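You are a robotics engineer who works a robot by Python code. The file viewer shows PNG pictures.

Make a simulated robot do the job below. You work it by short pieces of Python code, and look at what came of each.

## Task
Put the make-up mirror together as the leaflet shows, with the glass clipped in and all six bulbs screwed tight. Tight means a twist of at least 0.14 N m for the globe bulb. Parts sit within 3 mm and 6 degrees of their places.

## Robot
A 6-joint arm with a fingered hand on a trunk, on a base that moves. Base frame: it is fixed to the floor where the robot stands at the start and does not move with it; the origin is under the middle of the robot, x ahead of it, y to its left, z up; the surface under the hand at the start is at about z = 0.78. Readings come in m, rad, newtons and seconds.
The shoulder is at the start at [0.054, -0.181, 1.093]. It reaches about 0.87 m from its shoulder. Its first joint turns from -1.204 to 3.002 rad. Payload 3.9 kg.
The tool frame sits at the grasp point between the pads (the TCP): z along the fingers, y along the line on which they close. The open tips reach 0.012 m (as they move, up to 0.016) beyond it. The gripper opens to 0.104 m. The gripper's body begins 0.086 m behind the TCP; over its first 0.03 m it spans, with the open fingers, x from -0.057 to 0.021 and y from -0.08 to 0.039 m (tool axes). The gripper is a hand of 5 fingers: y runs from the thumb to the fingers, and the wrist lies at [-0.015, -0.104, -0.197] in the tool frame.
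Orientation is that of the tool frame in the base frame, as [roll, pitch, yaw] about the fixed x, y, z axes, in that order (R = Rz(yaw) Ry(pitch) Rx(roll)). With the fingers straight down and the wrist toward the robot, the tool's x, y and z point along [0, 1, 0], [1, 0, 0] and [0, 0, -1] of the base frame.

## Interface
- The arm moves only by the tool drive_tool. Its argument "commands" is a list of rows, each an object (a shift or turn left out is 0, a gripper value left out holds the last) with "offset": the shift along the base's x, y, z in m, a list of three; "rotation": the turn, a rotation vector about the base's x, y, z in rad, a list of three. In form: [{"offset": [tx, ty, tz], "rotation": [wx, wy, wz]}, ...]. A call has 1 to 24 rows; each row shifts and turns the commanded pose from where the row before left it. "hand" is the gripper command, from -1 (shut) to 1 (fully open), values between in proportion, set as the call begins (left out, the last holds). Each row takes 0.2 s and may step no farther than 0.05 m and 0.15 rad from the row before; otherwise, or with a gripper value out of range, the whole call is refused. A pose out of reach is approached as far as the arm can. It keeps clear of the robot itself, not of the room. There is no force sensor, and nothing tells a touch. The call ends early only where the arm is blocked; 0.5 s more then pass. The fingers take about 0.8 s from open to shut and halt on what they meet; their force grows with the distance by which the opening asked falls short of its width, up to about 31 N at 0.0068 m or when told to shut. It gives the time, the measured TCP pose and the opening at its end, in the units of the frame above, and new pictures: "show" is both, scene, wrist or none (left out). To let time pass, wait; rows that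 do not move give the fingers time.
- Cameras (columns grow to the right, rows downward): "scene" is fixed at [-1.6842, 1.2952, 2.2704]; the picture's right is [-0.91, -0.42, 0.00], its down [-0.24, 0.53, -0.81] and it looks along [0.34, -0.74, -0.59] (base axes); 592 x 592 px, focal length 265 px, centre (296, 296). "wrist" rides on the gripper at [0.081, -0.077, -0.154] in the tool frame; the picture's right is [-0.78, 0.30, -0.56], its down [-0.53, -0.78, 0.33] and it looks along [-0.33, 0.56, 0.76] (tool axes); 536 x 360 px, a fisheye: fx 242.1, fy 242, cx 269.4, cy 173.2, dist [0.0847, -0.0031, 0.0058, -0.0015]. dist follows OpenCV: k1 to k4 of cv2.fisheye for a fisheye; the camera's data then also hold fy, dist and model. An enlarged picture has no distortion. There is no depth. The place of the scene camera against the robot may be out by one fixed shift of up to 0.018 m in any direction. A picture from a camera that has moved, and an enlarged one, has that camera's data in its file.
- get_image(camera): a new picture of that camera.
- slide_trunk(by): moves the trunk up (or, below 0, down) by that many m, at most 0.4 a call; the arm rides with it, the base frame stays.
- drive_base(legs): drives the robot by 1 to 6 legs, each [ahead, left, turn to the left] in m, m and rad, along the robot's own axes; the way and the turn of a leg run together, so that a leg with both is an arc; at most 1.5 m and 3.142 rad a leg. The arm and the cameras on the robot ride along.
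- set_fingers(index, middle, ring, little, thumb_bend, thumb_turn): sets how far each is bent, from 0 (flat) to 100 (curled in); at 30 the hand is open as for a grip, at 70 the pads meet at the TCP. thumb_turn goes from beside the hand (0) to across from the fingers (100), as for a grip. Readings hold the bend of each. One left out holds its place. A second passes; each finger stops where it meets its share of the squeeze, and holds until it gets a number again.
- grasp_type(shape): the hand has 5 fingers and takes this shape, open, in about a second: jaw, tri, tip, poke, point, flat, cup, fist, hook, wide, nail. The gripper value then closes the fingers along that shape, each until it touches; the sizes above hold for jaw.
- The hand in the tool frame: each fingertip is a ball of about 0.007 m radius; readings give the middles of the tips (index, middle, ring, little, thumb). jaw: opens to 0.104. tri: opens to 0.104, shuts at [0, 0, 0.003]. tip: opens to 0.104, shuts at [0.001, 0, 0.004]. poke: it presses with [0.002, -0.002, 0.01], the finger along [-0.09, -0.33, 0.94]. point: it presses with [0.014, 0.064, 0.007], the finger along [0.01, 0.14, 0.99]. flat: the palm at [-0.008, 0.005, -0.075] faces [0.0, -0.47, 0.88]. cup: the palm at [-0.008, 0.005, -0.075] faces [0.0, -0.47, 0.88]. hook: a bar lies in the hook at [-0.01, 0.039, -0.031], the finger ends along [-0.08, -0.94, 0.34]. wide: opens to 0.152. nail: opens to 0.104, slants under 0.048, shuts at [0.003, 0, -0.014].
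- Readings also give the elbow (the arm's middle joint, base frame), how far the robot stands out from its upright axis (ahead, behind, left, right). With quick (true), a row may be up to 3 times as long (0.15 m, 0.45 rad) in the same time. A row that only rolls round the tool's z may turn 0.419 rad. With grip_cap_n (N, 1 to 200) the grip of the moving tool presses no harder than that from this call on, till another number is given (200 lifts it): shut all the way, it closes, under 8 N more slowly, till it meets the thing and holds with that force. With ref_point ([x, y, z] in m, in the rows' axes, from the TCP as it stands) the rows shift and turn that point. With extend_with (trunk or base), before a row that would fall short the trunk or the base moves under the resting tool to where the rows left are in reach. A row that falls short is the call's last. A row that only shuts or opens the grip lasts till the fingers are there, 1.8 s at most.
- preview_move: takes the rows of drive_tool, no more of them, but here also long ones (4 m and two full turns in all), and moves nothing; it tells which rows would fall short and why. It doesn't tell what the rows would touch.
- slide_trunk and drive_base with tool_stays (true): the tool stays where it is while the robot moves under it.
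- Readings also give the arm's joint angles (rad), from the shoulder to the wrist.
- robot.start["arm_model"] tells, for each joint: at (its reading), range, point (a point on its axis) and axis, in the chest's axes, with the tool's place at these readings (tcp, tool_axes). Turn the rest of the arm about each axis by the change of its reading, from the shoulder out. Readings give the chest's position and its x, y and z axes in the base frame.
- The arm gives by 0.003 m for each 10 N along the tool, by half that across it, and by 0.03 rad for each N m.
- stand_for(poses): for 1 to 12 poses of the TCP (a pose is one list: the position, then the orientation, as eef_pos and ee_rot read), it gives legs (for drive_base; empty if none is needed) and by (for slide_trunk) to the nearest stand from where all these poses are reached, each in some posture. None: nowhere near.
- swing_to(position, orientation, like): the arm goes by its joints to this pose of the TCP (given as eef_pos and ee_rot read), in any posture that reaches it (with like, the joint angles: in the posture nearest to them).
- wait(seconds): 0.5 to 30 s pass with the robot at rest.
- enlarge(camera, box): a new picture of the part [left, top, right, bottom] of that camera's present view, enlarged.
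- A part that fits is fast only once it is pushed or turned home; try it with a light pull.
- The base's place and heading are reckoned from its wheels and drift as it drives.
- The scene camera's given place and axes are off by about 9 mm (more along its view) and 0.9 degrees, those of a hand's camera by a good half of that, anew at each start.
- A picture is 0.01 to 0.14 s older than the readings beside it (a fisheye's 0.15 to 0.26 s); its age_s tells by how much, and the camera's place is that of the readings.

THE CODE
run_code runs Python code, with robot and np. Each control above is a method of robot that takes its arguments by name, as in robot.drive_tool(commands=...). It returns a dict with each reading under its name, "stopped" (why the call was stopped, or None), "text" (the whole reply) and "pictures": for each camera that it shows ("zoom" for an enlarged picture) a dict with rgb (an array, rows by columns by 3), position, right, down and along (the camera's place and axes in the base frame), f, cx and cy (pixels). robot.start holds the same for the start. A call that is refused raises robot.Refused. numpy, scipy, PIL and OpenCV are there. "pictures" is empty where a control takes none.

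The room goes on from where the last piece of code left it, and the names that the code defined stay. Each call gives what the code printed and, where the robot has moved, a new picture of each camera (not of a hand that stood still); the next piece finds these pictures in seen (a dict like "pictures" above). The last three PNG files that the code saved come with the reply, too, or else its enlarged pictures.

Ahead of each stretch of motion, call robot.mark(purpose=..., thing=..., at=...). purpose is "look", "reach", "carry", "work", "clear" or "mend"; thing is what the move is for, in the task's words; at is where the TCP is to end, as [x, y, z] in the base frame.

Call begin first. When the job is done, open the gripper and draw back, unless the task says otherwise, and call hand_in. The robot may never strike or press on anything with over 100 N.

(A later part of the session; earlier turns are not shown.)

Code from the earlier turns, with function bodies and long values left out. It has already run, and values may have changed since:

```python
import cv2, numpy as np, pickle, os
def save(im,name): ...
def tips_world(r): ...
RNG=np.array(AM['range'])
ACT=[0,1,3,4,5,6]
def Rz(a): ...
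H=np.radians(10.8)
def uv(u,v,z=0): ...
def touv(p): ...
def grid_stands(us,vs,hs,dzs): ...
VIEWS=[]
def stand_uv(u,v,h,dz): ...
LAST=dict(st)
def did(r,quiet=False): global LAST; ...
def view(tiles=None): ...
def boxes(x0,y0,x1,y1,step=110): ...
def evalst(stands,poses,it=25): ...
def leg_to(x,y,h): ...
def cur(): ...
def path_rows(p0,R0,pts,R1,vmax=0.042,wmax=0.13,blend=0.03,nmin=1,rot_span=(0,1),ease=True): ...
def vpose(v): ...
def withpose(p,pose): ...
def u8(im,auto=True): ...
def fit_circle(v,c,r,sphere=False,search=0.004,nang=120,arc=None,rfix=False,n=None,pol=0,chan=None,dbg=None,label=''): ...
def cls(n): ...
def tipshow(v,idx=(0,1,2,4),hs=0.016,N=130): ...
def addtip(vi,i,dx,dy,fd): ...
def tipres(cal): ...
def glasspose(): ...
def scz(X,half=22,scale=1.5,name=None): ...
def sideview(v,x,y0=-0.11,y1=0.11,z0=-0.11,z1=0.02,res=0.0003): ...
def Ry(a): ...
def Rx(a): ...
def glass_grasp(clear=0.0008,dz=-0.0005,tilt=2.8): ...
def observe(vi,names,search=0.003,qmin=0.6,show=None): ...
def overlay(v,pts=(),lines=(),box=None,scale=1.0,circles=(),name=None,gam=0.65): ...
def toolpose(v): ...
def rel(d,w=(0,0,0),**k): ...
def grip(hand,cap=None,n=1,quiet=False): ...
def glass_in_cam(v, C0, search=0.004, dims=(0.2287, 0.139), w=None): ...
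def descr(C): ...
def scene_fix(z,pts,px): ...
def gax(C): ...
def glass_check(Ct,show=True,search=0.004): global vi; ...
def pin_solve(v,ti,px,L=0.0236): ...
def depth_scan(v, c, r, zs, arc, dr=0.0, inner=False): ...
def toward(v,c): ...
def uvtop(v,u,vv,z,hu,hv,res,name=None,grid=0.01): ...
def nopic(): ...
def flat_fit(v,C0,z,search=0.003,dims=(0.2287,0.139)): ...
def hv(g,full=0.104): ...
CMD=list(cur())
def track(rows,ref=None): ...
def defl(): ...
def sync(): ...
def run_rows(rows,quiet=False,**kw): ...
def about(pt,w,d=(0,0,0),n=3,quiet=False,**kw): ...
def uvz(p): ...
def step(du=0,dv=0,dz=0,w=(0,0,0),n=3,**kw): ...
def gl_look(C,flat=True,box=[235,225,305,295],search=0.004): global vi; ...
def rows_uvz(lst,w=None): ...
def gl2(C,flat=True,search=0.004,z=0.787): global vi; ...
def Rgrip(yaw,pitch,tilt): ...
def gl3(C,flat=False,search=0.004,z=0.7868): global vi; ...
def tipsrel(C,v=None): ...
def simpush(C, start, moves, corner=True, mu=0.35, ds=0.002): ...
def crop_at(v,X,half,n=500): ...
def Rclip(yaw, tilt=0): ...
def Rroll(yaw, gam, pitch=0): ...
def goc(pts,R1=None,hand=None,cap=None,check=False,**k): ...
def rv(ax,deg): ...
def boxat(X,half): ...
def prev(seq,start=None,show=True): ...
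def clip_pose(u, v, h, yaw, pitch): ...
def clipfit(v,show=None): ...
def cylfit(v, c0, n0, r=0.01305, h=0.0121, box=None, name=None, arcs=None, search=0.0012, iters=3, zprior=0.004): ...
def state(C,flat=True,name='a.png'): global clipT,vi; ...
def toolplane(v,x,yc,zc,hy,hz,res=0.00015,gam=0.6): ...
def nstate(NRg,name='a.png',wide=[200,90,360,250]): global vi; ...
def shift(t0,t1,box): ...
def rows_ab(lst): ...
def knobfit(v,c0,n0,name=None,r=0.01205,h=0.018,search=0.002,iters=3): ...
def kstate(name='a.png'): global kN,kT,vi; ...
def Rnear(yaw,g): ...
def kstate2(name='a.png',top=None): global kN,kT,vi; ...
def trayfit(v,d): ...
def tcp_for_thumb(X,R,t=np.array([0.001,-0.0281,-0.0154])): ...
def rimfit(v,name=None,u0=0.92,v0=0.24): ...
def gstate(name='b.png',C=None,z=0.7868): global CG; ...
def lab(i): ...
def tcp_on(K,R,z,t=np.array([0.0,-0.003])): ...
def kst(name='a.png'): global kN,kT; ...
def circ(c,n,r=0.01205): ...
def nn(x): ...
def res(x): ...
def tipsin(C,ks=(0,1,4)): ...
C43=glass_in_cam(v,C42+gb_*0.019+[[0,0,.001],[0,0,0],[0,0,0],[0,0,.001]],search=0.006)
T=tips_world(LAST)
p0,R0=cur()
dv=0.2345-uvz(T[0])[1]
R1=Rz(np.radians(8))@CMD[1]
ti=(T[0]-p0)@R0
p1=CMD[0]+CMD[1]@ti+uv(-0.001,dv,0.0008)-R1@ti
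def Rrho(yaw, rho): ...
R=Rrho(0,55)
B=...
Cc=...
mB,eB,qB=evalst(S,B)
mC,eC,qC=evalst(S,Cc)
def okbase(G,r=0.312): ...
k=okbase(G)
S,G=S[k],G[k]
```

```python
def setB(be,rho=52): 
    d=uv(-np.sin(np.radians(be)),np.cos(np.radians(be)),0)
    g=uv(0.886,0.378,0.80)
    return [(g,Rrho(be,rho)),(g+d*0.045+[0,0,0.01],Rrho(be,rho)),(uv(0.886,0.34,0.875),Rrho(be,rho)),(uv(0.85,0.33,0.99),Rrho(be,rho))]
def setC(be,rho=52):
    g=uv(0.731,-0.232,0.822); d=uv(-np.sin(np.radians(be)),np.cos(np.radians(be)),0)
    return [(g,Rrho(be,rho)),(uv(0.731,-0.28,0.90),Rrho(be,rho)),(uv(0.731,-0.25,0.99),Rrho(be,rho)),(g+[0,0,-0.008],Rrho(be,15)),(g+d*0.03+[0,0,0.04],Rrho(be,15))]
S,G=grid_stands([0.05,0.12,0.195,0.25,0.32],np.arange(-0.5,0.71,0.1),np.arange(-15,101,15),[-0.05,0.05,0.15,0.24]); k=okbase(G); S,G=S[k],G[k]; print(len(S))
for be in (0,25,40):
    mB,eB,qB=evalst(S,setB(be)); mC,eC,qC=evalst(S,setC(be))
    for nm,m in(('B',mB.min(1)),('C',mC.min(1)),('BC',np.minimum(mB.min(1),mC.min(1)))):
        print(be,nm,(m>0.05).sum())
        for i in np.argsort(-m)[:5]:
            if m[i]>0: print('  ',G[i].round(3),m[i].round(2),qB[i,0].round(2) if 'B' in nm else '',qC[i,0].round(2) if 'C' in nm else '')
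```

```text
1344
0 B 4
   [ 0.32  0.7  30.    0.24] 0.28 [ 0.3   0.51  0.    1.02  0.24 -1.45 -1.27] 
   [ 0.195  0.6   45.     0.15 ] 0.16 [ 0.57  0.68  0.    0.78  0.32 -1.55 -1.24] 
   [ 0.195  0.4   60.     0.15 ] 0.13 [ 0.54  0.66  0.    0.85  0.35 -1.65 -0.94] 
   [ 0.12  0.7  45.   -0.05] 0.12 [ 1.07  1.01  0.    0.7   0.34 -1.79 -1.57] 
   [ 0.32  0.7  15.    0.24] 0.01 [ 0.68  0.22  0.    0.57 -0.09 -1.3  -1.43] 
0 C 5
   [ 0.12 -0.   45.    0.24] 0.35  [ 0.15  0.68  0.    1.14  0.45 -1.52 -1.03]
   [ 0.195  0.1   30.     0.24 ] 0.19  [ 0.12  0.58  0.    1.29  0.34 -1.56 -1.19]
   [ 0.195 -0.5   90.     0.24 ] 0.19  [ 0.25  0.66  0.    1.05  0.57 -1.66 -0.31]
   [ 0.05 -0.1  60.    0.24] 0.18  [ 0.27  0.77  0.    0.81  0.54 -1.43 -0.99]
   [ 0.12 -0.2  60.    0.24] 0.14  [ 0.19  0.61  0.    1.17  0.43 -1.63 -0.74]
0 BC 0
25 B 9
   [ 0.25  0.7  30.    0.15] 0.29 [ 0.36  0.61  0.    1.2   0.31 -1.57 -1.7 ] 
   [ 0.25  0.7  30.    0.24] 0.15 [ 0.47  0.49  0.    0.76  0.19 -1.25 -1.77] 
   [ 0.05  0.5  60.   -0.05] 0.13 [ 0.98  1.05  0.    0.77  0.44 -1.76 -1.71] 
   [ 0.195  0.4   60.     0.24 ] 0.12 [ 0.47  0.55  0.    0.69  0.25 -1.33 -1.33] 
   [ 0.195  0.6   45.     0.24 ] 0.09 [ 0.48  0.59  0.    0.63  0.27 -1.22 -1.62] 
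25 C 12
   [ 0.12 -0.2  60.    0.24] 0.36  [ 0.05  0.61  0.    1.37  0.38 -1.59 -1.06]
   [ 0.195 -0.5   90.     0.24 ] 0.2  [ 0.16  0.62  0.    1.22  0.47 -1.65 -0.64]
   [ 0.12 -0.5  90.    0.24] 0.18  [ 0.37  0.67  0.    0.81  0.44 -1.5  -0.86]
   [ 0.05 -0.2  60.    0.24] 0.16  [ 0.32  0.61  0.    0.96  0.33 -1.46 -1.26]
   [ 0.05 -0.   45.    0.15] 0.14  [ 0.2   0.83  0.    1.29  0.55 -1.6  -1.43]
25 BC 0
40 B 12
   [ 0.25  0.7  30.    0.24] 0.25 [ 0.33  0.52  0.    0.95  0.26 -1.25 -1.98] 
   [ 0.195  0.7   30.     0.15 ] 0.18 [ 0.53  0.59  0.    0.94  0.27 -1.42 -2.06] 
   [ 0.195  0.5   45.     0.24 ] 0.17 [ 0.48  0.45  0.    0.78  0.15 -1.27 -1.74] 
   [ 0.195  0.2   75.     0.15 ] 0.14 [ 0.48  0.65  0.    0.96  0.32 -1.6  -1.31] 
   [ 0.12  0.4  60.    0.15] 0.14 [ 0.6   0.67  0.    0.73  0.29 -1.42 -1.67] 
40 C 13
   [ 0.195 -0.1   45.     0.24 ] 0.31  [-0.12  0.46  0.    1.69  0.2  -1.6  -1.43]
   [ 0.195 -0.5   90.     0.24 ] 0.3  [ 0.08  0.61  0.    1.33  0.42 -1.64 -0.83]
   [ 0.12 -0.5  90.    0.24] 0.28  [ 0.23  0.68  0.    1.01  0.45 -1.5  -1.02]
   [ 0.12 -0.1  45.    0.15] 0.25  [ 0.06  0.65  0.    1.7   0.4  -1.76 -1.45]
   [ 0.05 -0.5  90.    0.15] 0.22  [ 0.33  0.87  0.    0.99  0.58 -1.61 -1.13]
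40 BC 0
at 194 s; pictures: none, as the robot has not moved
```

```python
def setB(be,rho=50,u=0.886): 
    d=uv(-np.sin(np.radians(be)),np.cos(np.radians(be)),0)
    g=uv(u,0.378,0.80)
    return [(g,Rrho(be,rho)),(g+d*0.045+[0,0,0.005],Rrho(be,rho)),(g+d*0.045+[0,0,0.06],Rrho(be,rho)),(uv(u,0.335,0.885),Rrho(be,rho))]
S,G=grid_stands([0.12,0.16,0.195],np.arange(0.1,0.61,0.05),np.arange(40,101,10),[0.05,0.10,0.15,0.2]); k=okbase(G); S,G=S[k],G[k]; print(len(S))
for be in (20,30,40):
    mB,eB,qB=evalst(S,setB(be)); m=mB.min(1); print(be,(m>0.05).sum())
    for i in np.argsort(-m)[:8]:
        if m[i]>0: print('  ',G[i].round(3),m[i].round(2),qB[i,0].round(2),qB[i,3].round(2),'elbow',uvz(eB[i,0]).round(2))
print(touv(np.array(LAST['robot x, y, heading'][:2]+[0])),LAST['trunk travel left (down, up)'])
```

```text
924
20 91
   [ 0.195  0.5   60.     0.2  ] 0.33 [ 0.09  0.84  0.    1.1   0.65 -1.43 -1.19] [-0.4   1.32  0.    1.45  1.17 -1.27 -0.93] elbow [0.59 0.34 1.08]
   [ 0.195  0.6   50.     0.15 ] 0.32 [ 0.13  0.9   0.    1.19  0.68 -1.51 -1.32] [-0.31  1.4   0.    1.44  1.23 -1.32 -1.12] elbow [0.57 0.37 1.05]
   [ 0.16  0.5  60.    0.15] 0.3 [ 0.2   0.9   0.    1.05  0.68 -1.5  -1.25] [-0.29  1.39  0.    1.36  1.26 -1.34 -1.04] elbow [0.58 0.35 1.05]
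   [ 0.195  0.45  60.     0.2  ] 0.28 [ 0.25  0.73  0.    1.02  0.5  -1.48 -1.21] [-0.06  1.07  0.    1.4   0.89 -1.55 -1.01] elbow [0.59 0.34 1.07]
   [ 0.195  0.35  70.     0.2  ] 0.26 [ 0.24  0.76  0.    0.98  0.55 -1.49 -1.07] [-0.16  1.14  0.    1.41  1.   -1.51 -0.82] elbow [0.61 0.3  1.07]
   [ 0.195  0.6   50.     0.2  ] 0.25 [ 0.24  0.77  0.    0.96  0.54 -1.39 -1.43] [-0.06  1.09  0.    1.29  0.91 -1.45 -1.27] elbow [0.57 0.41 1.08]
   [ 0.16  0.6  50.    0.1 ] 0.25 [ 0.27  0.97  0.    1.16  0.72 -1.58 -1.38] [-0.1   1.41  0.    1.35  1.23 -1.45 -1.24] elbow [0.57 0.38 1.02]
   [ 0.12  0.5  60.    0.1 ] 0.24 [ 0.41  0.96  0.    0.94  0.66 -1.57 -1.37] [ 0.04  1.33  0.    1.2   1.14 -1.54 -1.22] elbow [0.57 0.38 1.03]
30 119
   [ 0.195  0.45  60.     0.2  ] 0.33 [ 0.16  0.75  0.    1.13  0.53 -1.46 -1.31] [-0.18  1.14  0.    1.49  0.95 -1.46 -1.09] elbow [0.58 0.31 1.06]
   [ 0.195  0.35  70.     0.2  ] 0.33 [ 0.15  0.78  0.    1.1   0.57 -1.47 -1.17] [-0.29  1.22  0.    1.5   1.06 -1.4  -0.9 ] elbow [0.61 0.28 1.07]
   [ 0.195  0.6   50.     0.2  ] 0.31 [ 0.13  0.8   0.    1.08  0.59 -1.37 -1.53] [-0.21  1.18  0.    1.38  1.   -1.34 -1.35] elbow [0.56 0.38 1.08]
   [ 0.195  0.55  50.     0.2  ] 0.3 [ 0.24  0.71  0.    1.05  0.46 -1.43 -1.52] [-0.    1.01  0.    1.38  0.8  -1.52 -1.37] elbow [0.56 0.37 1.06]
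   [ 0.16  0.6  50.    0.15] 0.29 [ 0.27  0.86  0.    1.02  0.6  -1.45 -1.6 ] [-0.01  1.19  0.    1.28  0.99 -1.47 -1.46] elbow [0.55 0.4  1.05]
   [ 0.195  0.4   60.     0.2  ] 0.28 [ 0.32  0.64  0.    1.02  0.38 -1.49 -1.34] [ 0.08  0.92  0.    1.41  0.71 -1.64 -1.18] elbow [0.58 0.32 1.06]
   [ 0.16  0.55 50.    0.15] 0.28 [ 0.38  0.76  0.    1.    0.47 -1.5  -1.59] [ 0.19  1.03  0.    1.28  0.78 -1.62 -1.48] elbow [0.55 0.39 1.03]
   [ 0.195  0.5   50.     0.2  ] 0.27 [ 0.36  0.6   0.    1.    0.34 -1.46 -1.51] [ 0.17  0.85  0.    1.35  0.62 -1.64 -1.4 ] elbow [0.56 0.37 1.05]
40 141
   [ 0.195  0.45  60.     0.2  ] 0.38 [ 0.07  0.77  0.    1.23  0.56 -1.43 -1.43] [-0.34  1.24  0.    1.57  1.02 -1.32 -1.16] elbow [0.58 0.29 1.06]
   [ 0.195  0.35  70.     0.2  ] 0.37 [ 0.06  0.8   0.    1.2   0.6  -1.44 -1.28] [-0.48  1.36  0.    1.59  1.15 -1.22 -0.95] elbow [0.61 0.26 1.07]
   [ 0.195  0.6   50.     0.2  ] 0.36 [ 0.03  0.84  0.    1.18  0.64 -1.32 -1.64] [-0.4   1.31  0.    1.47  1.11 -1.17 -1.41] elbow [0.55 0.36 1.08]
   [ 0.195  0.55  50.     0.2  ] 0.35 [ 0.15  0.73  0.    1.16  0.5  -1.4  -1.64] [-0.12  1.09  0.    1.47  0.87 -1.42 -1.45] elbow [0.55 0.35 1.06]
   [ 0.16  0.6  50.    0.15] 0.34 [ 0.15  0.9   0.    1.14  0.68 -1.41 -1.7 ] [-0.25  1.35  0.    1.38  1.17 -1.28 -1.52] elbow [0.54 0.37 1.05]
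   [ 0.195  0.55  50.     0.15 ] 0.34 [ 0.08  0.86  0.    1.36  0.63 -1.5  -1.54] [-0.46  1.51  0.    1.61  1.25 -1.16 -1.25] elbow [0.56 0.32 1.03]
   [ 0.16  0.55 50.    0.15] 0.32 [ 0.28  0.79  0.    1.12  0.54 -1.48 -1.7 ] [ 0.05  1.12  0.    1.38  0.89 -1.53 -1.55] elbow [0.54 0.36 1.03]
   [ 0.195  0.5   50.     0.2  ] 0.32 [ 0.28  0.62  0.    1.1   0.38 -1.45 -1.64] [ 0.08  0.9   0.    1.44  0.68 -1.58 -1.5 ] elbow [0.55 0.34 1.05]
[0.1755 0.104 ] [-0.353, 0.104]
at 194 s; pictures: none, as the robot has not moved
```

```python
Rt=Rnear(88,1.2)
pT=uv(0.677,0.218,0.7955)
ok=prev([(CMD[0]+uv(0,-0.008,0.04),CMD[1]),(pT+[0,0,0.04],Rt),(pT,Rt),(pT+uv(-0.09,-0.005,0),Rnear(91,1.2)),(pT+uv(-0.08,-0.005,0.05),Rnear(91,1.2))])
if ok:
    robot.mark(purpose='reach',thing='tray (near rim, to pull it back to its place)',at=[float(x) for x in pT])
    goc([CMD[0]+uv(0,-0.008,0.045),pT+[0,0,0.045],pT+[0,0,0.026]],Rt,blend=0.025,rot_span=(0.1,0.92),wmax=0.14)
    v=view(boxes(130,60,400,350,140))
    print(np.array([uvz(t) for t in tips_world(LAST)]).round(4))
    save(u8(uvtop(v,0.70,0.22,0.7927,0.1,0.15,0.0004,grid=0.02).astype(float)*1.3),'b.png')
    for k,g in(('rF',(0.695,0.207)),('rE',(0.710,0.139))):
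        f=fit_circle(v,uv(*g,0.7976),0.01285,search=0.008); print(k,f and (uvz(f['c']).round(4),f['q']))
```

```text
every row is in reach
t 198.2 stop None pos [0.6243, 0.3423, 0.8199] rot [3.122, -0.004, -2.989] gap 0.0848 q [-0.04, 0.641, 0.0, 1.97, 0.946, -1.218, -0.454] base [0.1529, 0.135, 1.041] elbow [0.4923, -0.0311, 0.9841]
  n 16
  defl uvz mm [ 0.4  1.3 -1.6] rot [-0.0012  0.004  -0.001 ]
[[0.6794 0.2693 0.8166]
 [0.6869 0.2144 0.8667]
 [0.7009 0.2105 0.8739]
 [0.7136 0.2086 0.8815]
 [0.676  0.169  0.816 ]]
rF (array([0.6948, 0.2136, 0.7976]), np.float64(0.9))
rE (array([0.7098, 0.1458, 0.7976]), np.float64(0.8))
at 198 s; pictures: scene, wrist, b.png
```

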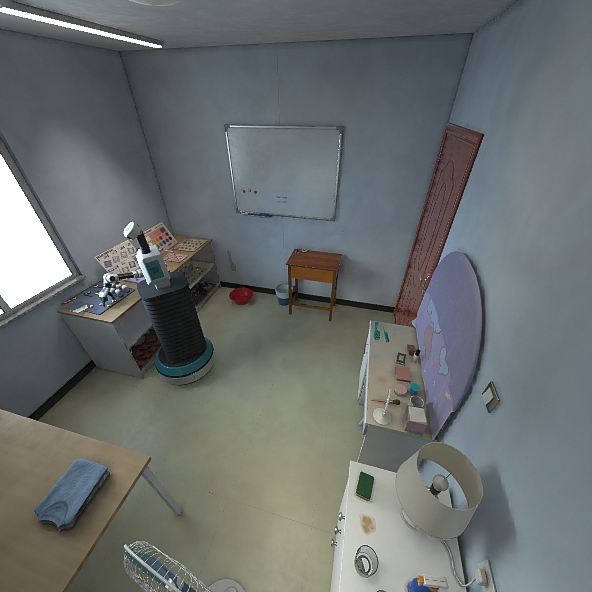

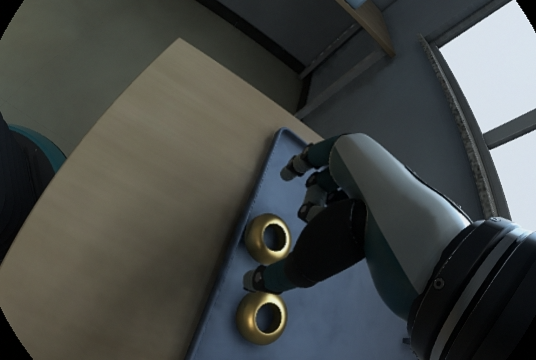

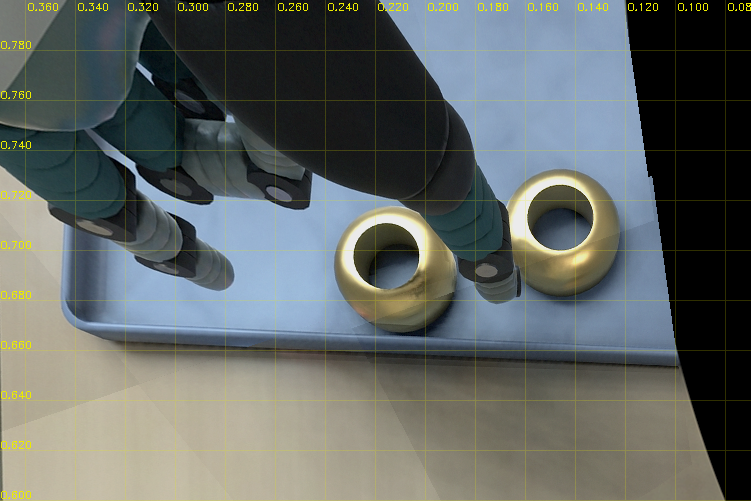

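```python
p0=CMD[0].copy(); p1=p0+uv(-0.001,0.001,-0.0243); p2=p1+uv(-0.078,0,0.0005)
robot.mark(purpose='mend',thing='tray (back to its place)',at=[float(x) for x in p2])
R2=Rz(np.radians(2.0))@CMD[1]
rows=path_rows(*CMD,[p1],CMD[1],nmin=3)+rows_uvz([(-2,0,0),(-3,0,0)]) if False else None
rows=path_rows(*CMD,[p1],CMD[1],nmin=3)+path_rows(p1,CMD[1],[p1+uv(-0.008,0,0)],CMD[1],vmax=0.004,ease=False)+path_rows(p1+uv(-0.008,0,0),CMD[1],[p2],R2,vmax=0.011)
run_rows(rows); defl()
v=view(boxes(130,60,400,350,140))
print(np.array([uvz(t) for t in tips_world(LAST)]).round(4))
save(u8(uvtop(v,0.64,0.22,0.7927,0.1,0.15,0.0004,grid=0.02).astype(float)*1.3),'b.png')
for k,g in(('rF',(0.625,0.215)),('rE',(0.643,0.148))):
    f=fit_circle(v,uv(*g,0.7976),0.01285,search=0.008); print(k,f and (uvz(f['c']).round(4),f['q']))
zz=scz(uv(0.82,0.2,0.79),half=30,scale=1.5,name='c.png')
```

```text
t 201.3 stop None pos [0.5474, 0.3275, 0.7971] rot [3.118, -0.003, -2.954] gap 0.0827 q [-0.192, 0.464, 0.0, 2.129, 0.771, -1.25, -0.473] base [0.1529, 0.135, 1.041] elbow [0.4244, -0.048, 0.9524]
  defl uvz mm [ 1.1  0.1 -0.6] rot [ 0.0027  0.003  -0.0009]
[[0.6012 0.2631 0.7936]
 [0.6077 0.2144 0.8508]
 [0.6243 0.212  0.8589]
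 [0.6352 0.2103 0.8634]
 [0.6012 0.1756 0.792 ]]
rF (array([0.6236, 0.2113, 0.7976]), np.float64(0.675))
rE (array([0.6424, 0.145 , 0.7976]), np.float64(1.0))
at 201 s; pictures: scene, wrist, b.png, c.png
```

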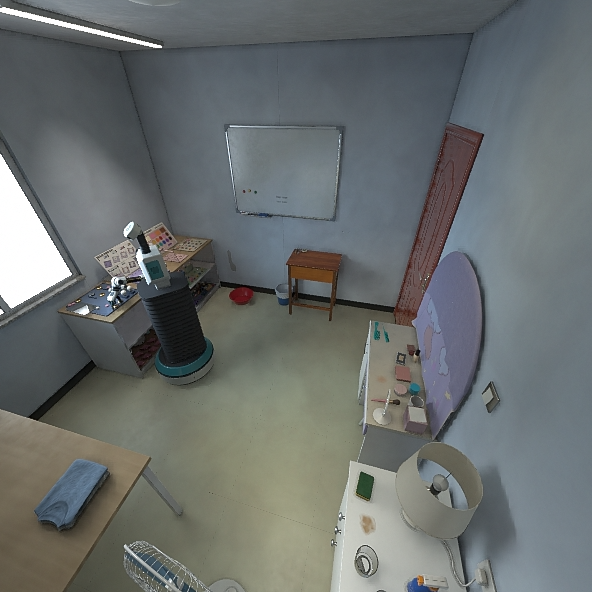

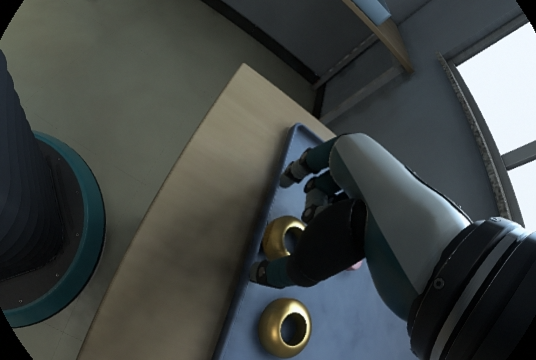

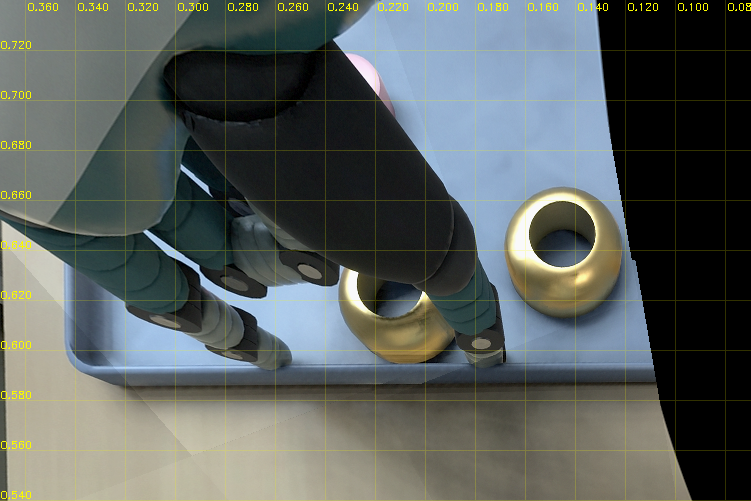

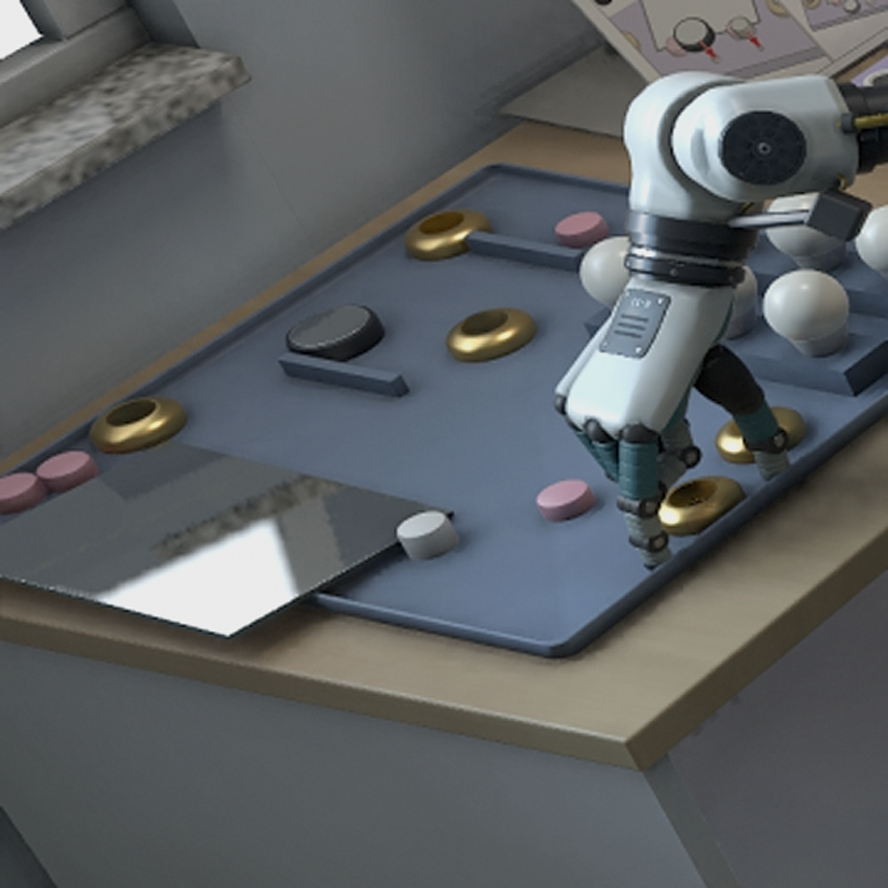

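```python
iv=[i for i,v in enumerate(VIEWS) if abs(v['r']['time']-176.1)<0.05][0]; v=VIEWS[iv]; z=withpose(v['tiles'][-1],vpose(v)); p_,R_=toolpose(v); P,Rc=vpose(v)
def backp(z,px,xpl):
    d=np.array(z['right'])*(px[0]-z['cx'])/z['f']+np.array(z['down'])*(px[1]-z['cy'])/z['f']+np.array(z['along'])
    o=(P-p_)@R_; d=d@R_; t=(xpl-o[0])/d[0]; return (o+t*d)*1000
for nm,px,x in(('DIP',(492,128),0.0165),('PIP',(608,12),0.017),('tipL',(424,240),0.015),('thumbIP',(460,510),0.0095)):
    print(nm,backp(z,np.array(px)/1.6,x).round(1))
print(v['r']['fingertips'])
def setB(be,rho=50,u=0.881): 
    d=uv(-np.sin(np.radians(be)),np.cos(np.radians(be)),0)
    g=uv(u,0.374,0.80)
    return [(g,Rrho(be,rho)),(g+d*0.045+[0,0,0.005],Rrho(be,rho)),(g+d*0.045+[0,0,0.06],Rrho(be,rho)),(uv(u,0.335,0.885),Rrho(be,rho))]
S,G=grid_stands([0.16,0.19,0.22],np.arange(0.2,0.71,0.05),np.arange(35,91,5),[0.10,0.15,0.2]); k=okbase(G); S,G=S[k],G[k]; print(len(S))
mB,eB,qB=evalst(S,setB(-2.4,52)); m=mB.min(1); print((m>0.05).sum())
for i in np.argsort(-m)[:14]:
    if m[i]>0: print('  ',G[i].round(3),m[i].round(2),qB[i,0].round(2),qB[i,3].round(2),'elbow',uvz(eB[i,0]).round(2))
def setC(be,rho=52):
    g=uv(0.731,-0.232,0.822)
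    return [(g,Rrho(be,rho)),(uv(0.731,-0.27,0.90),Rrho(be,rho)),(uv(0.731,-0.25,0.97),Rrho(be,rho)),(g+[0,0,-0.008],Rrho(be,15)),(uv(0.731,-0.2,0.86),Rrho(be,10))]
S2,G2=grid_stands([0.05,0.1,0.15,0.19],np.arange(-0.4,0.21,0.05),np.arange(30,81,5),[0.2,0.24])
mC,eC,qC=evalst(S2,setC(0)); m=mC.min(1); print((m>0.05).sum())
for i in np.argsort(-m)[:10]:
    if m[i]>0: print('  ',G2[i].round(3),m[i].round(2),qC[i,0].round(2),qC[i,2].round(2),qC[i,3].round(2))
```

```text
DIP [16.5 25.6 -8.2]
PIP [ 17.   34.9 -29.7]
tipL [15.  12.3  3.2]
thumbIP [  9.5 -26.4 -17.9]
[[0.008, 0.0178, 0.0029], [-0.0083, 0.0165, 0.0031], [-0.025, -0.0072, -0.0641], [-0.0363, -0.0065, -0.0681], [0.0001, -0.0145, 0.0014]]
936
99
   [ 0.22  0.6  55.    0.2 ] 0.28 [ 0.06  0.88  0.    1.02  0.71 -1.44 -0.96] [-0.45  1.35  0.    1.35  1.26 -1.28 -0.74] elbow [0.61 0.39 1.09]
   [ 0.19  0.6  55.    0.15] 0.27 [ 0.15  0.96  0.    1.01  0.75 -1.52 -1.  ] [-0.41  1.46  0.    1.29  1.39 -1.31 -0.81] elbow [0.6  0.4  1.06]
   [ 0.22  0.7  45.    0.15] 0.27 [ 0.21  0.91  0.    0.99  0.66 -1.51 -1.17] [-0.07  1.24  0.    1.23  1.06 -1.51 -1.05] elbow [0.59 0.45 1.06]
   [ 0.22  0.55 55.    0.2 ] 0.26 [ 0.18  0.79  0.    1.    0.58 -1.51 -0.94] [-0.15  1.15  0.    1.35  1.01 -1.52 -0.75] elbow [0.61 0.38 1.08]
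   [ 0.19  0.55 55.    0.15] 0.22 [ 0.28  0.86  0.    0.99  0.61 -1.59 -0.99] [-0.02  1.2   0.    1.29  1.03 -1.62 -0.83] elbow [0.6  0.38 1.05]
   [ 0.22  0.6  50.    0.2 ] 0.22 [ 0.27  0.76  0.    0.91  0.51 -1.48 -1.07] [ 0.    1.05  0.    1.25  0.87 -1.58 -0.92] elbow [0.6  0.42 1.08]
   [ 0.22  0.65 45.    0.15] 0.22 [ 0.28  0.83  0.    1.04  0.56 -1.58 -1.12] [ 0.08  1.12  0.    1.28  0.9  -1.65 -1.  ] elbow [0.59 0.42 1.04]
   [ 0.22  0.65 50.    0.2 ] 0.22 [ 0.19  0.84  0.    0.89  0.62 -1.42 -1.11] [-0.16  1.18  0.    1.22  1.03 -1.44 -0.94] elbow [0.6  0.44 1.09]
   [ 0.19  0.7  45.    0.1 ] 0.22 [ 0.35  0.98  0.    0.98  0.68 -1.59 -1.22] [ 0.15  1.26  0.    1.14  1.01 -1.63 -1.15] elbow [0.59 0.45 1.03]
   [ 0.19  0.5  60.    0.15] 0.22 [ 0.2   0.9   0.    1.05  0.69 -1.6  -0.87] [-0.23  1.34  0.    1.36  1.23 -1.49 -0.66] elbow [0.61 0.35 1.05]
   [ 0.22  0.6  50.    0.15] 0.21 [ 0.16  0.88  0.    1.16  0.66 -1.6  -0.96] [-0.17  1.29  0.    1.41  1.14 -1.53 -0.79] elbow [0.6  0.38 1.04]
   [ 0.22  0.7  40.    0.15] 0.21 [ 0.44  0.77  0.    0.86  0.44 -1.53 -1.28] [ 0.31  0.99  0.    1.11  0.68 -1.69 -1.23] elbow [0.59 0.47 1.04]
   [ 0.19  0.6  50.    0.15] 0.21 [ 0.39  0.81  0.    0.88  0.51 -1.56 -1.12] [ 0.17  1.08  0.    1.17  0.84 -1.68 -1.01] elbow [0.59 0.43 1.05]
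   [ 0.22  0.65 40.    0.15] 0.2 [ 0.48  0.69  0.    0.91  0.36 -1.59 -1.23] [ 0.38  0.89  0.    1.16  0.58 -1.77 -1.18] elbow [0.59 0.45 1.03]
86
   [ 0.15  0.05 40.    0.24] 0.36 [ 0.08  0.68  0.    1.24  0.46 -1.53 -1.06] [-0.21  1.22  0.    1.7   1.02 -1.6  -0.74] [-0.14  1.02  0.    1.17  1.51 -1.14 -1.38]
   [ 0.1  -0.05 50.    0.2 ] 0.36 [ 0.13  0.76  0.    1.25  0.55 -1.63 -0.92] [-0.16  1.32  0.    1.66  1.16 -1.65 -0.61] [-0.3   1.19  0.    1.3   1.66 -1.   -1.15]
   [ 0.1  -0.15 60.    0.24] 0.35 [ 0.12  0.72  0.    1.15  0.54 -1.56 -0.78] [-0.27  1.3   0.    1.66  1.17 -1.57 -0.43] [-0.4   1.14  0.    1.33  1.6  -0.84 -0.97]
   [ 0.1  -0.2  65.    0.24] 0.35 [ 0.11  0.73  0.    1.15  0.57 -1.57 -0.7 ] [-0.34  1.38  0.    1.66  1.27 -1.5  -0.32] [-0.48  1.18  0.    1.38  1.61 -0.74 -0.86]
   [ 0.19 -0.05 45.    0.24] 0.34 [-0.03  0.6   0.    1.49  0.41 -1.66 -0.83] [-0.3   1.23  0.    1.95  1.04 -1.66 -0.42] [-0.46  1.11  0.    1.59  1.46 -0.87 -0.96]
   [ 0.1  -0.1  55.    0.24] 0.34 [ 0.15  0.7   0.    1.13  0.5  -1.55 -0.87] [-0.17  1.22  0.    1.63  1.07 -1.64 -0.55] [-0.28  1.09  0.    1.26  1.57 -0.95 -1.1 ]
   [ 0.1  -0.25 70.    0.24] 0.34 [ 0.12  0.74  0.    1.12  0.6  -1.57 -0.64] [-0.4   1.44  0.    1.65  1.34 -1.44 -0.25] [-0.54  1.2   0.    1.41  1.61 -0.67 -0.74]
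   [ 0.19 -0.1  50.    0.24] 0.32 [-0.04  0.6   0.    1.52  0.43 -1.69 -0.73] [-0.34  1.29  0.    1.98  1.1  -1.62 -0.29] [-0.56  1.15  0.    1.67  1.41 -0.76 -0.79]
   [ 0.15  0.1  35.    0.2 ] 0.31 [ 0.13  0.74  0.    1.28  0.49 -1.59 -1.15] [-0.07  1.22  0.    1.66  1.01 -1.7  -0.89] [-0.02  1.06  0.    1.13  1.5  -1.28 -1.45]
   [ 0.1  -0.3  75.    0.24] 0.3 [ 0.14  0.75  0.    1.07  0.62 -1.57 -0.59] [-0.41  1.46  0.    1.61  1.38 -1.43 -0.2 ] [-0.58  1.22  0.    1.42  1.6  -0.62 -0.64]
at 201 s; pictures: none, as the robot has not moved
```

```python
S,G=grid_stands([0.19,0.22,0.24],np.arange(0.5,0.71,0.025),np.arange(45,66,5),[0.15]); k=okbase(G,0.33)|((G[:,0]<0.191)); S,G=S[k],G[k]
mB,eB,qB=evalst(S,setB(-2.4,57)+[(uv(0.86,0.335,0.92),Rrho(-2.4,57))]); m=mB.min(1)
for i in np.argsort(-m)[:8]:
    if m[i]>0: print('  ',G[i].round(3),m[i].round(2),qB[i,0].round(2),qB[i,3].round(2),qB[i,4].round(2))
SB=S[np.argmax(m)]; print(leg_to(*SB[:3]))
prev([(CMD[0]+uv(0.006,0,0.06),CMD[1])])
```

```text
[ 0.19  0.55 55.    0.15] 0.19 [ 0.36  0.8   0.    0.91  0.45 -1.61 -1.02] [ 0.1   1.09  0.    1.24  0.82 -1.73 -0.87] [-0.39  1.53  0.    1.49  1.35 -1.44 -0.6 ]
   [ 0.22  0.65 45.    0.15] 0.19 [ 0.33  0.77  0.    0.98  0.41 -1.6  -1.13] [ 0.15  1.03  0.    1.25  0.72 -1.73 -1.04] [-0.15  1.32  0.    1.49  1.08 -1.63 -0.81]
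   [ 0.19   0.625 50.     0.15 ] 0.17 [ 0.41  0.8   0.    0.8   0.41 -1.54 -1.15] [ 0.18  1.06  0.    1.13  0.74 -1.69 -1.05] [-0.2   1.37  0.    1.39  1.15 -1.57 -0.81]
   [ 0.19   0.525 55.     0.15 ] 0.17 [ 0.42  0.75  0.    0.87  0.38 -1.63 -1.01] [ 0.2   1.01  0.    1.22  0.71 -1.79 -0.89] [-0.04  1.23  0.    1.46  1.02 -1.76 -0.69]
   [ 0.22   0.625 45.     0.15 ] 0.17 [ 0.38  0.72  0.    0.98  0.36 -1.63 -1.12] [ 0.22  0.97  0.    1.26  0.64 -1.78 -1.04] [ 0.01  1.18  0.    1.49  0.92 -1.77 -0.84]
   [ 0.19  0.6  50.    0.15] 0.16 [ 0.45  0.76  0.    0.8   0.36 -1.57 -1.14] [ 0.25  1.    0.    1.13  0.66 -1.74 -1.05] [-0.01  1.22  0.    1.39  0.97 -1.72 -0.84]
   [ 0.19   0.575 50.     0.15 ] 0.14 [ 0.5   0.71  0.    0.79  0.31 -1.58 -1.12] [ 0.32  0.94  0.    1.13  0.58 -1.78 -1.05] [ 0.12  1.11  0.    1.38  0.84 -1.83 -0.87]
   [ 0.22   0.575 50.     0.15 ] 0.13 [ 0.29  0.76  0.    1.08  0.44 -1.68 -0.99] [ 0.08  1.06  0.    1.37  0.8  -1.77 -0.86] [-0.26  1.4   0.    1.59  1.2  -1.59 -0.61]
[0.3602367838288074, 0.2637897055702529, 0.10742664781226896]
every row is in reach
at 201 s; pictures: scene, wrist
```

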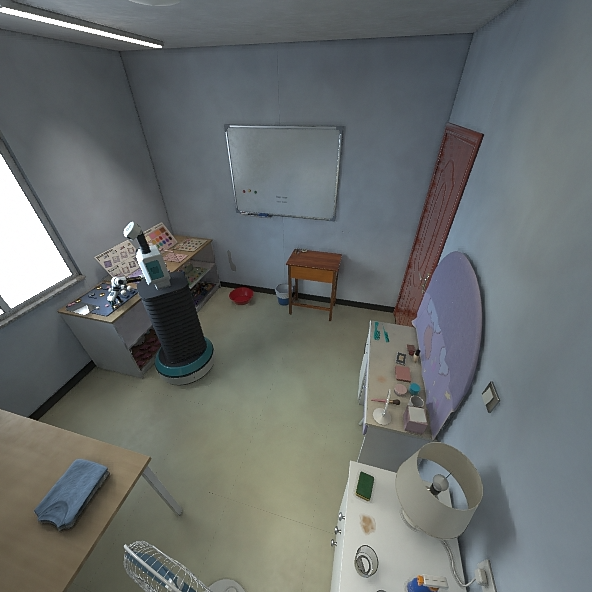

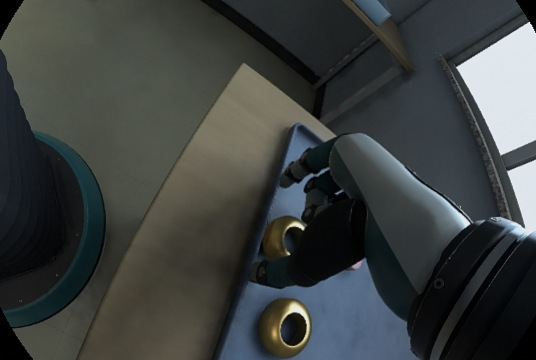

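```python
SB=stand_uv(0.198,0.565,54,0.15)
m,e,q=evalst(SB[None],setB(-2.4,57)+[(uv(0.86,0.335,0.92),Rrho(-2.4,57))]); print(m.round(2))
robot.mark(purpose='clear',thing='tray',at=[float(x) for x in CMD[0]+uv(0.006,0,0.06)])
goc([CMD[0]+uv(0.005,0,0.004),CMD[0]+uv(0.01,0,0.065)],blend=0.004)
robot.mark(purpose='reach',thing='glass (overhanging left edge)',at=[float(x) for x in uv(0.881,0.374,0.80)])
r=did(robot.drive_base(legs=[leg_to(*SB[:3])])); sync(); STAND=3
print(r['text'][:300]); print(uvz(CMD[0]),touv(np.array(LAST['robot x, y, heading'][:2]+[0])),np.degrees(LAST['robot x, y, heading'][2]-H))
Rg=Rrho(-2.4,57); pg=uv(0.882,0.44,0.835)
prev([(uv(0.78,0.5,0.86),Rrho(-2.4,35)),(pg,Rg),(uv(0.882,0.41,0.802),Rg),(uv(0.881,0.374,0.802),Rg),(uv(0.881,0.335,0.885),Rg),(uv(0.86,0.335,0.92),Rg)])
```

```text
[[ 0.26  0.24  0.18  0.31 -1.  ]]
t 202.8 stop None pos [0.5569, 0.3288, 0.8609] rot [3.118, -0.005, -2.954] gap 0.0833 q [-0.157, 0.644, 0.0, 2.257, 0.874, -1.292, -0.29] base [0.1529, 0.135, 1.041] elbow [0.4811, -0.0605, 0.9842]
  n 2
  defl uvz mm [ 0.6 -0.4 -1.8] rot [ 0.0027  0.005  -0.0009]
t 205.9 stop None pos [0.4706, 0.8205, 0.8613] rot [3.114, -0.005, -2.864] gap 0.0833 q [-0.157, 0.646, 0.0, 2.257, 0.876, -1.292, -0.288] base [0.0862, 0.5888, 1.134] elbow [0.4282, 0.4257, 0.9851]
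time: 205.9
eef_pos: [0.4706, 0.8205, 0.8613]
ee_rot: [3.114, -0.005, -2.864]
finger_gap: 0.0833
shape: tip
bend: [37.0, 93.0, 95.0, 96.0, 39.0, 98.0]
fingertips: [[0.0007, 0.05, 0.0044], [-0.0089, -0.004, -0.0475], [-0.0255, -0.007, -0.0546], [-0.0365, -0.0081, -0.0624], [-0.0001, -0.0504, 0.0024]]
[0.616  0.7178 0.8613] [0.195  0.5622] 54.173413967835344
would fall short: row 6 (row 6: the arm can't take that pose from this posture; short by 0.011 m and 0.0 rad; another posture of the arm reaches the last pose; with extend_with the robot looks for a place from which the rows are in reach)
at 206 s; pictures: scene, wrist
```

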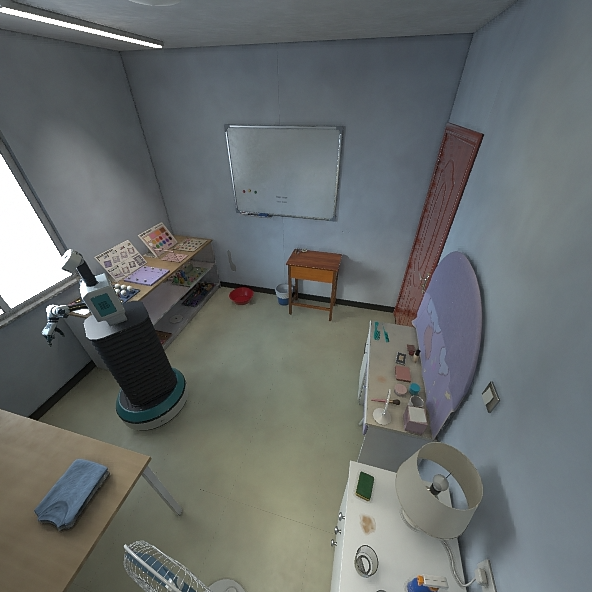

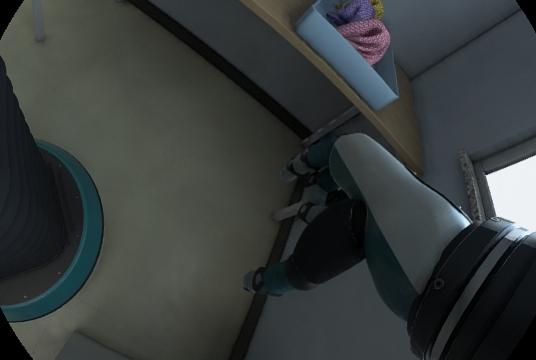

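```python
did(robot.grasp_type(shape='tri'))
pg=uv(0.883,0.432,0.815)
goc([uv(0.78,0.53,0.855),pg],Rg,hand=hv(0.034),blend=0.08,check=True)
v=view(boxes(100,20,420,350,125))
G0=np.array([uv(0.9956,0.386,0.8022),uv(0.9896,0.248,0.7878),uv(0.761,0.2576,0.7893),uv(0.767,0.396,0.8037)])
C45=glass_in_cam(v,G0,search=0.008); C45=glass_in_cam(v,C45,search=0.003); print(np.array([uvz(c) for c in C45]).round(4)); descr(C45)
print(LAST['fingertips'],LAST['bend']); print(np.array([uvz(t) for t in tips_world(LAST)]).round(4))
save(u8(uvtop(v,0.88,0.33,0.80,0.16,0.13,0.0004,grid=0.02).astype(float)*1.3),'b.png')
zz=scz(uv(0.88,0.39,0.80),half=16,scale=1.5,name='c.png')
```

```text
t 206.8 stop None pos [0.4701, 0.8222, 0.8619] rot [3.116, -0.005, -2.865] gap 0.0951 q [-0.157, 0.642, 0.0, 2.258, 0.874, -1.293, -0.288] base [0.0863, 0.5888, 1.134] elbow [0.4267, 0.4261, 0.9846]
11 every row is in reach
fingertips at the last pose, as now bent (base frame): [[0.772, 0.617, 0.765], [0.79, 0.619, 0.765], [0.804, 0.636, 0.851], [0.814, 0.643, 0.856], [0.79, 0.556, 0.865]]
t 210.3 stop None pos [0.7857, 0.5924, 0.814] rot [-2.143, 0.001, -2.992] gap 0.0329 q [0.438, 0.723, 0.0, 0.986, 0.358, -1.719, -0.979] base [0.0862, 0.5888, 1.134] elbow [0.5057, 0.552, 1.0331]
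  n 11
  defl uvz mm [-0.2  2.7 -1. ] rot [-0.0038 -0.0008  0.003 ]
edges q [0.88, 0.92, 0.86, 0.7] res [ 0.2 -0.3  0.4 -0.  -0.2  0.1 -0.1  0.3]
edges q [0.88, 0.88, 0.86, 0.7] res [ 0.2 -0.3  0.4 -0.1 -0.1  0.  -0.1  0.3]
[[0.9945 0.3792 0.8017]
 [0.9879 0.241  0.7877]
 [0.7595 0.2517 0.7893]
 [0.766  0.3899 0.8033]]
c [0.8023 0.4742 0.7955] yaw 8.12 pitch -0.40 roll 5.79
[[0.0078, 0.024, 0.0038], [-0.0085, 0.0236, 0.0047], [-0.0255, -0.007, -0.0546], [-0.0356, -0.0077, -0.0612], [0.0, -0.0247, 0.0032]] [57.0, 57.0, 95.0, 96.0, 58.0, 100.0]
[[0.8754 0.4448 0.7918]
 [0.8916 0.4432 0.7916]
 [0.9099 0.4758 0.8495]
 [0.9202 0.4805 0.8536]
 [0.8821 0.4186 0.833 ]]
at 210 s; pictures: scene, wrist, b.png, c.png
```

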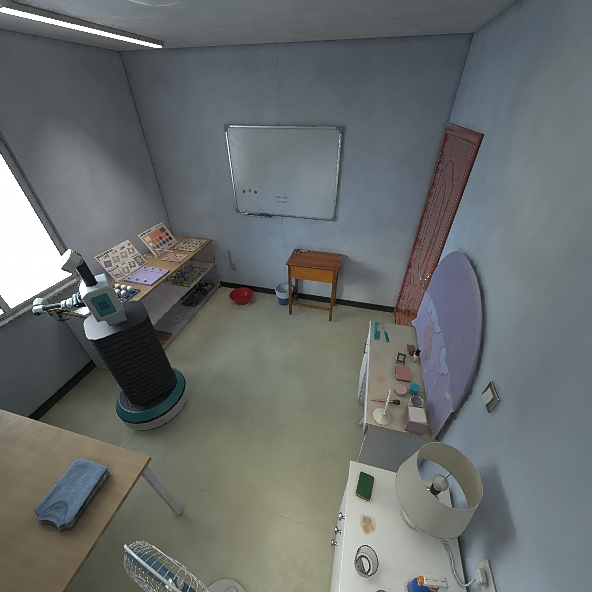

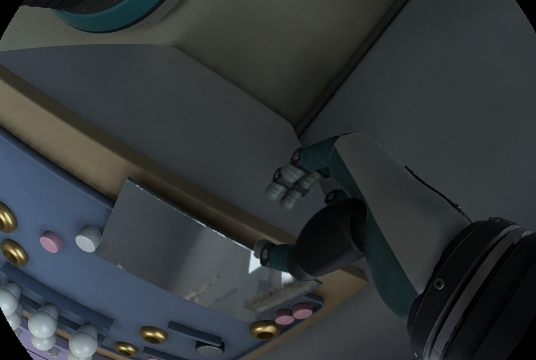

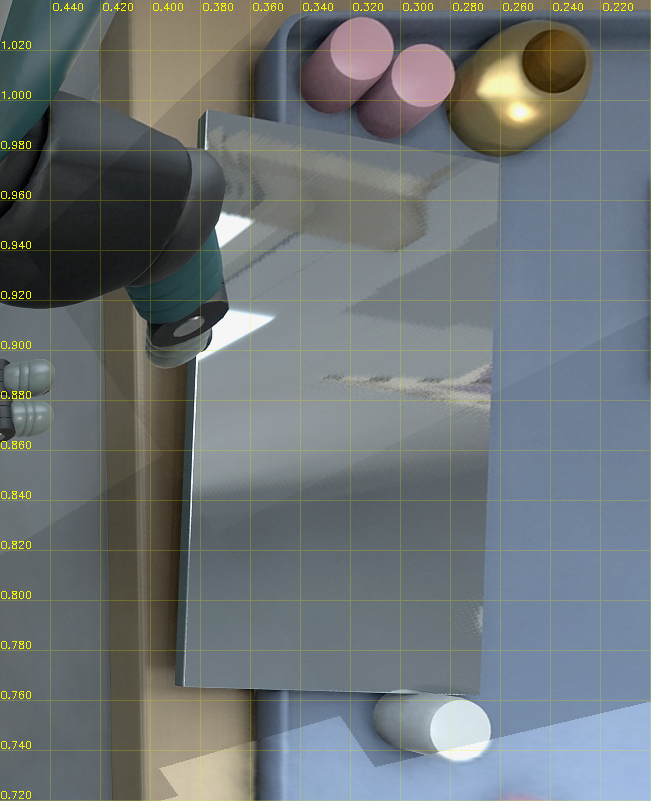

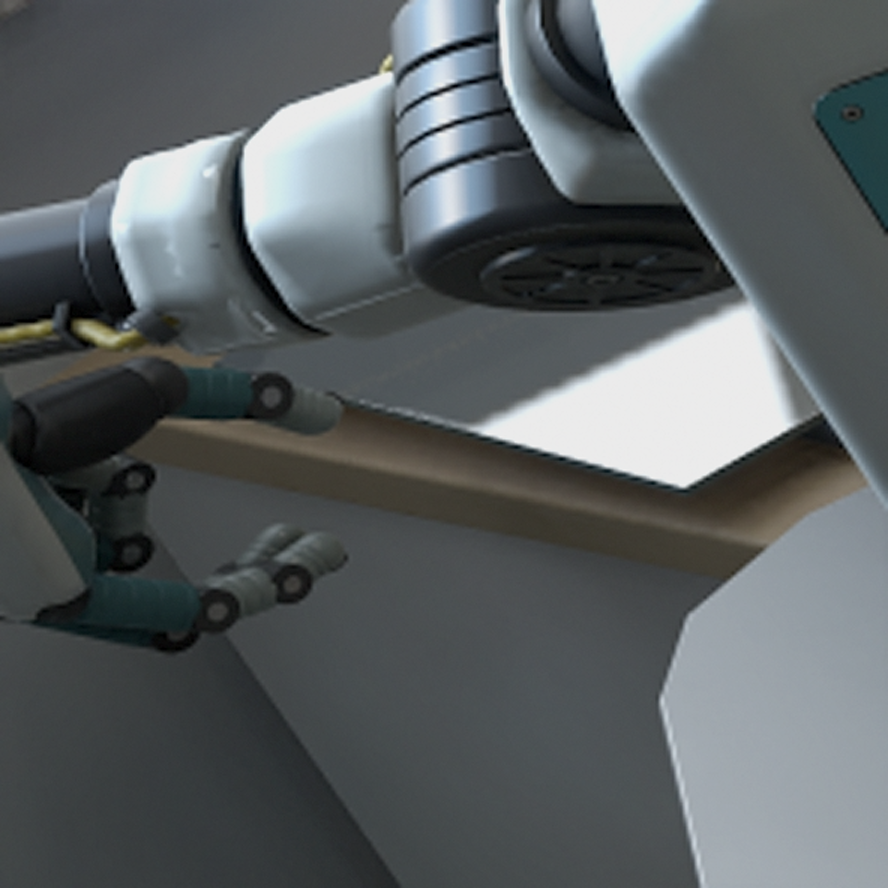

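```python
_,ga,gb=gax(C45); EM=(C45[0]+C45[3])/2; gbh=gb*[1,1,0]; gbh/=np.linalg.norm(gbh); gah=np.cross(gbh,[0,0,1.])
p0,R0=cur(); tf=np.array([0,0.0178,0.0038])
Xf=EM+gbh*0.018; Xf[2]=0.7902
Rg=Rrho(-2.7,57)
p1=Xf-Rg@tf+(CMD[0]-p0)*[0.5,0.5,1]
goc([p1],Rg,hand=hv(0.021),nmin=4)
v=view([[200,150,310,260],[100,160,230,290],[230,200,340,330],[130,230,270,350]])
C46=glass_in_cam(v,C45,search=0.003); print(np.array([uvz(c) for c in C46]).round(4))
def rel_left(C):
    T=tips_world(LAST); _,a,b=gax(C); n=np.cross(a,b); M=(C[0]+C[3])/2
    for k in(0,1,4): r_=T[k]-M; print(' tip',k,'along %.1f out %.1f above top %.1f  z %.4f'%(r_@a*1000,r_@b*1000,r_@n*1000,T[k][2]))
rel_left(C46); print(LAST['fingertips'],LAST['bend'])
save(cv2.resize(u8(v['tiles'][0]['rgb'].astype(float)**0.6*10),None,fx=1.5,fy=1.5),'a.png')
zz=scz(uv(0.88,0.39,0.80),half=9,scale=1.3,name='c.png')
```

```text
t 211.5 stop None pos [0.7903, 0.5537, 0.8079] rot [-2.141, 0.0, -3.0] gap 0.0204 q [0.328, 0.798, 0.0, 1.035, 0.464, -1.684, -0.96] base [0.0863, 0.5888, 1.134] elbow [0.5095, 0.5191, 1.0373]
  n 4
  defl uvz mm [-0.9  1.2 -0.3] rot [-0.0057  0.0003  0.0002]
edges q [0.92, 0.86, 0.86, 0.78] res [ 0.1 -0.2  0.2  0.  -0.1  0.  -0.   0.1]
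[[0.9929 0.3797 0.8007]
 [0.9861 0.2416 0.7866]
 [0.7577 0.2526 0.7884]
 [0.7644 0.3907 0.8025]]
 tip 0 along -7.1 out 15.4 above top -11.5  z 0.7918
 tip 1 along 9.8 out 15.4 above top -12.6  z 0.7906
 tip 4 along 0.6 out 0.3 above top 19.9  z 0.8215
[[0.0081, 0.0167, 0.0037], [-0.0088, 0.0178, 0.0043], [-0.0255, -0.007, -0.0546], [-0.036, -0.0076, -0.0627], [0.0002, -0.0181, 0.0031]] [63.0, 62.0, 95.0, 96.0, 62.0, 100.0]
at 212 s; pictures: scene, wrist, a.png, c.png
```

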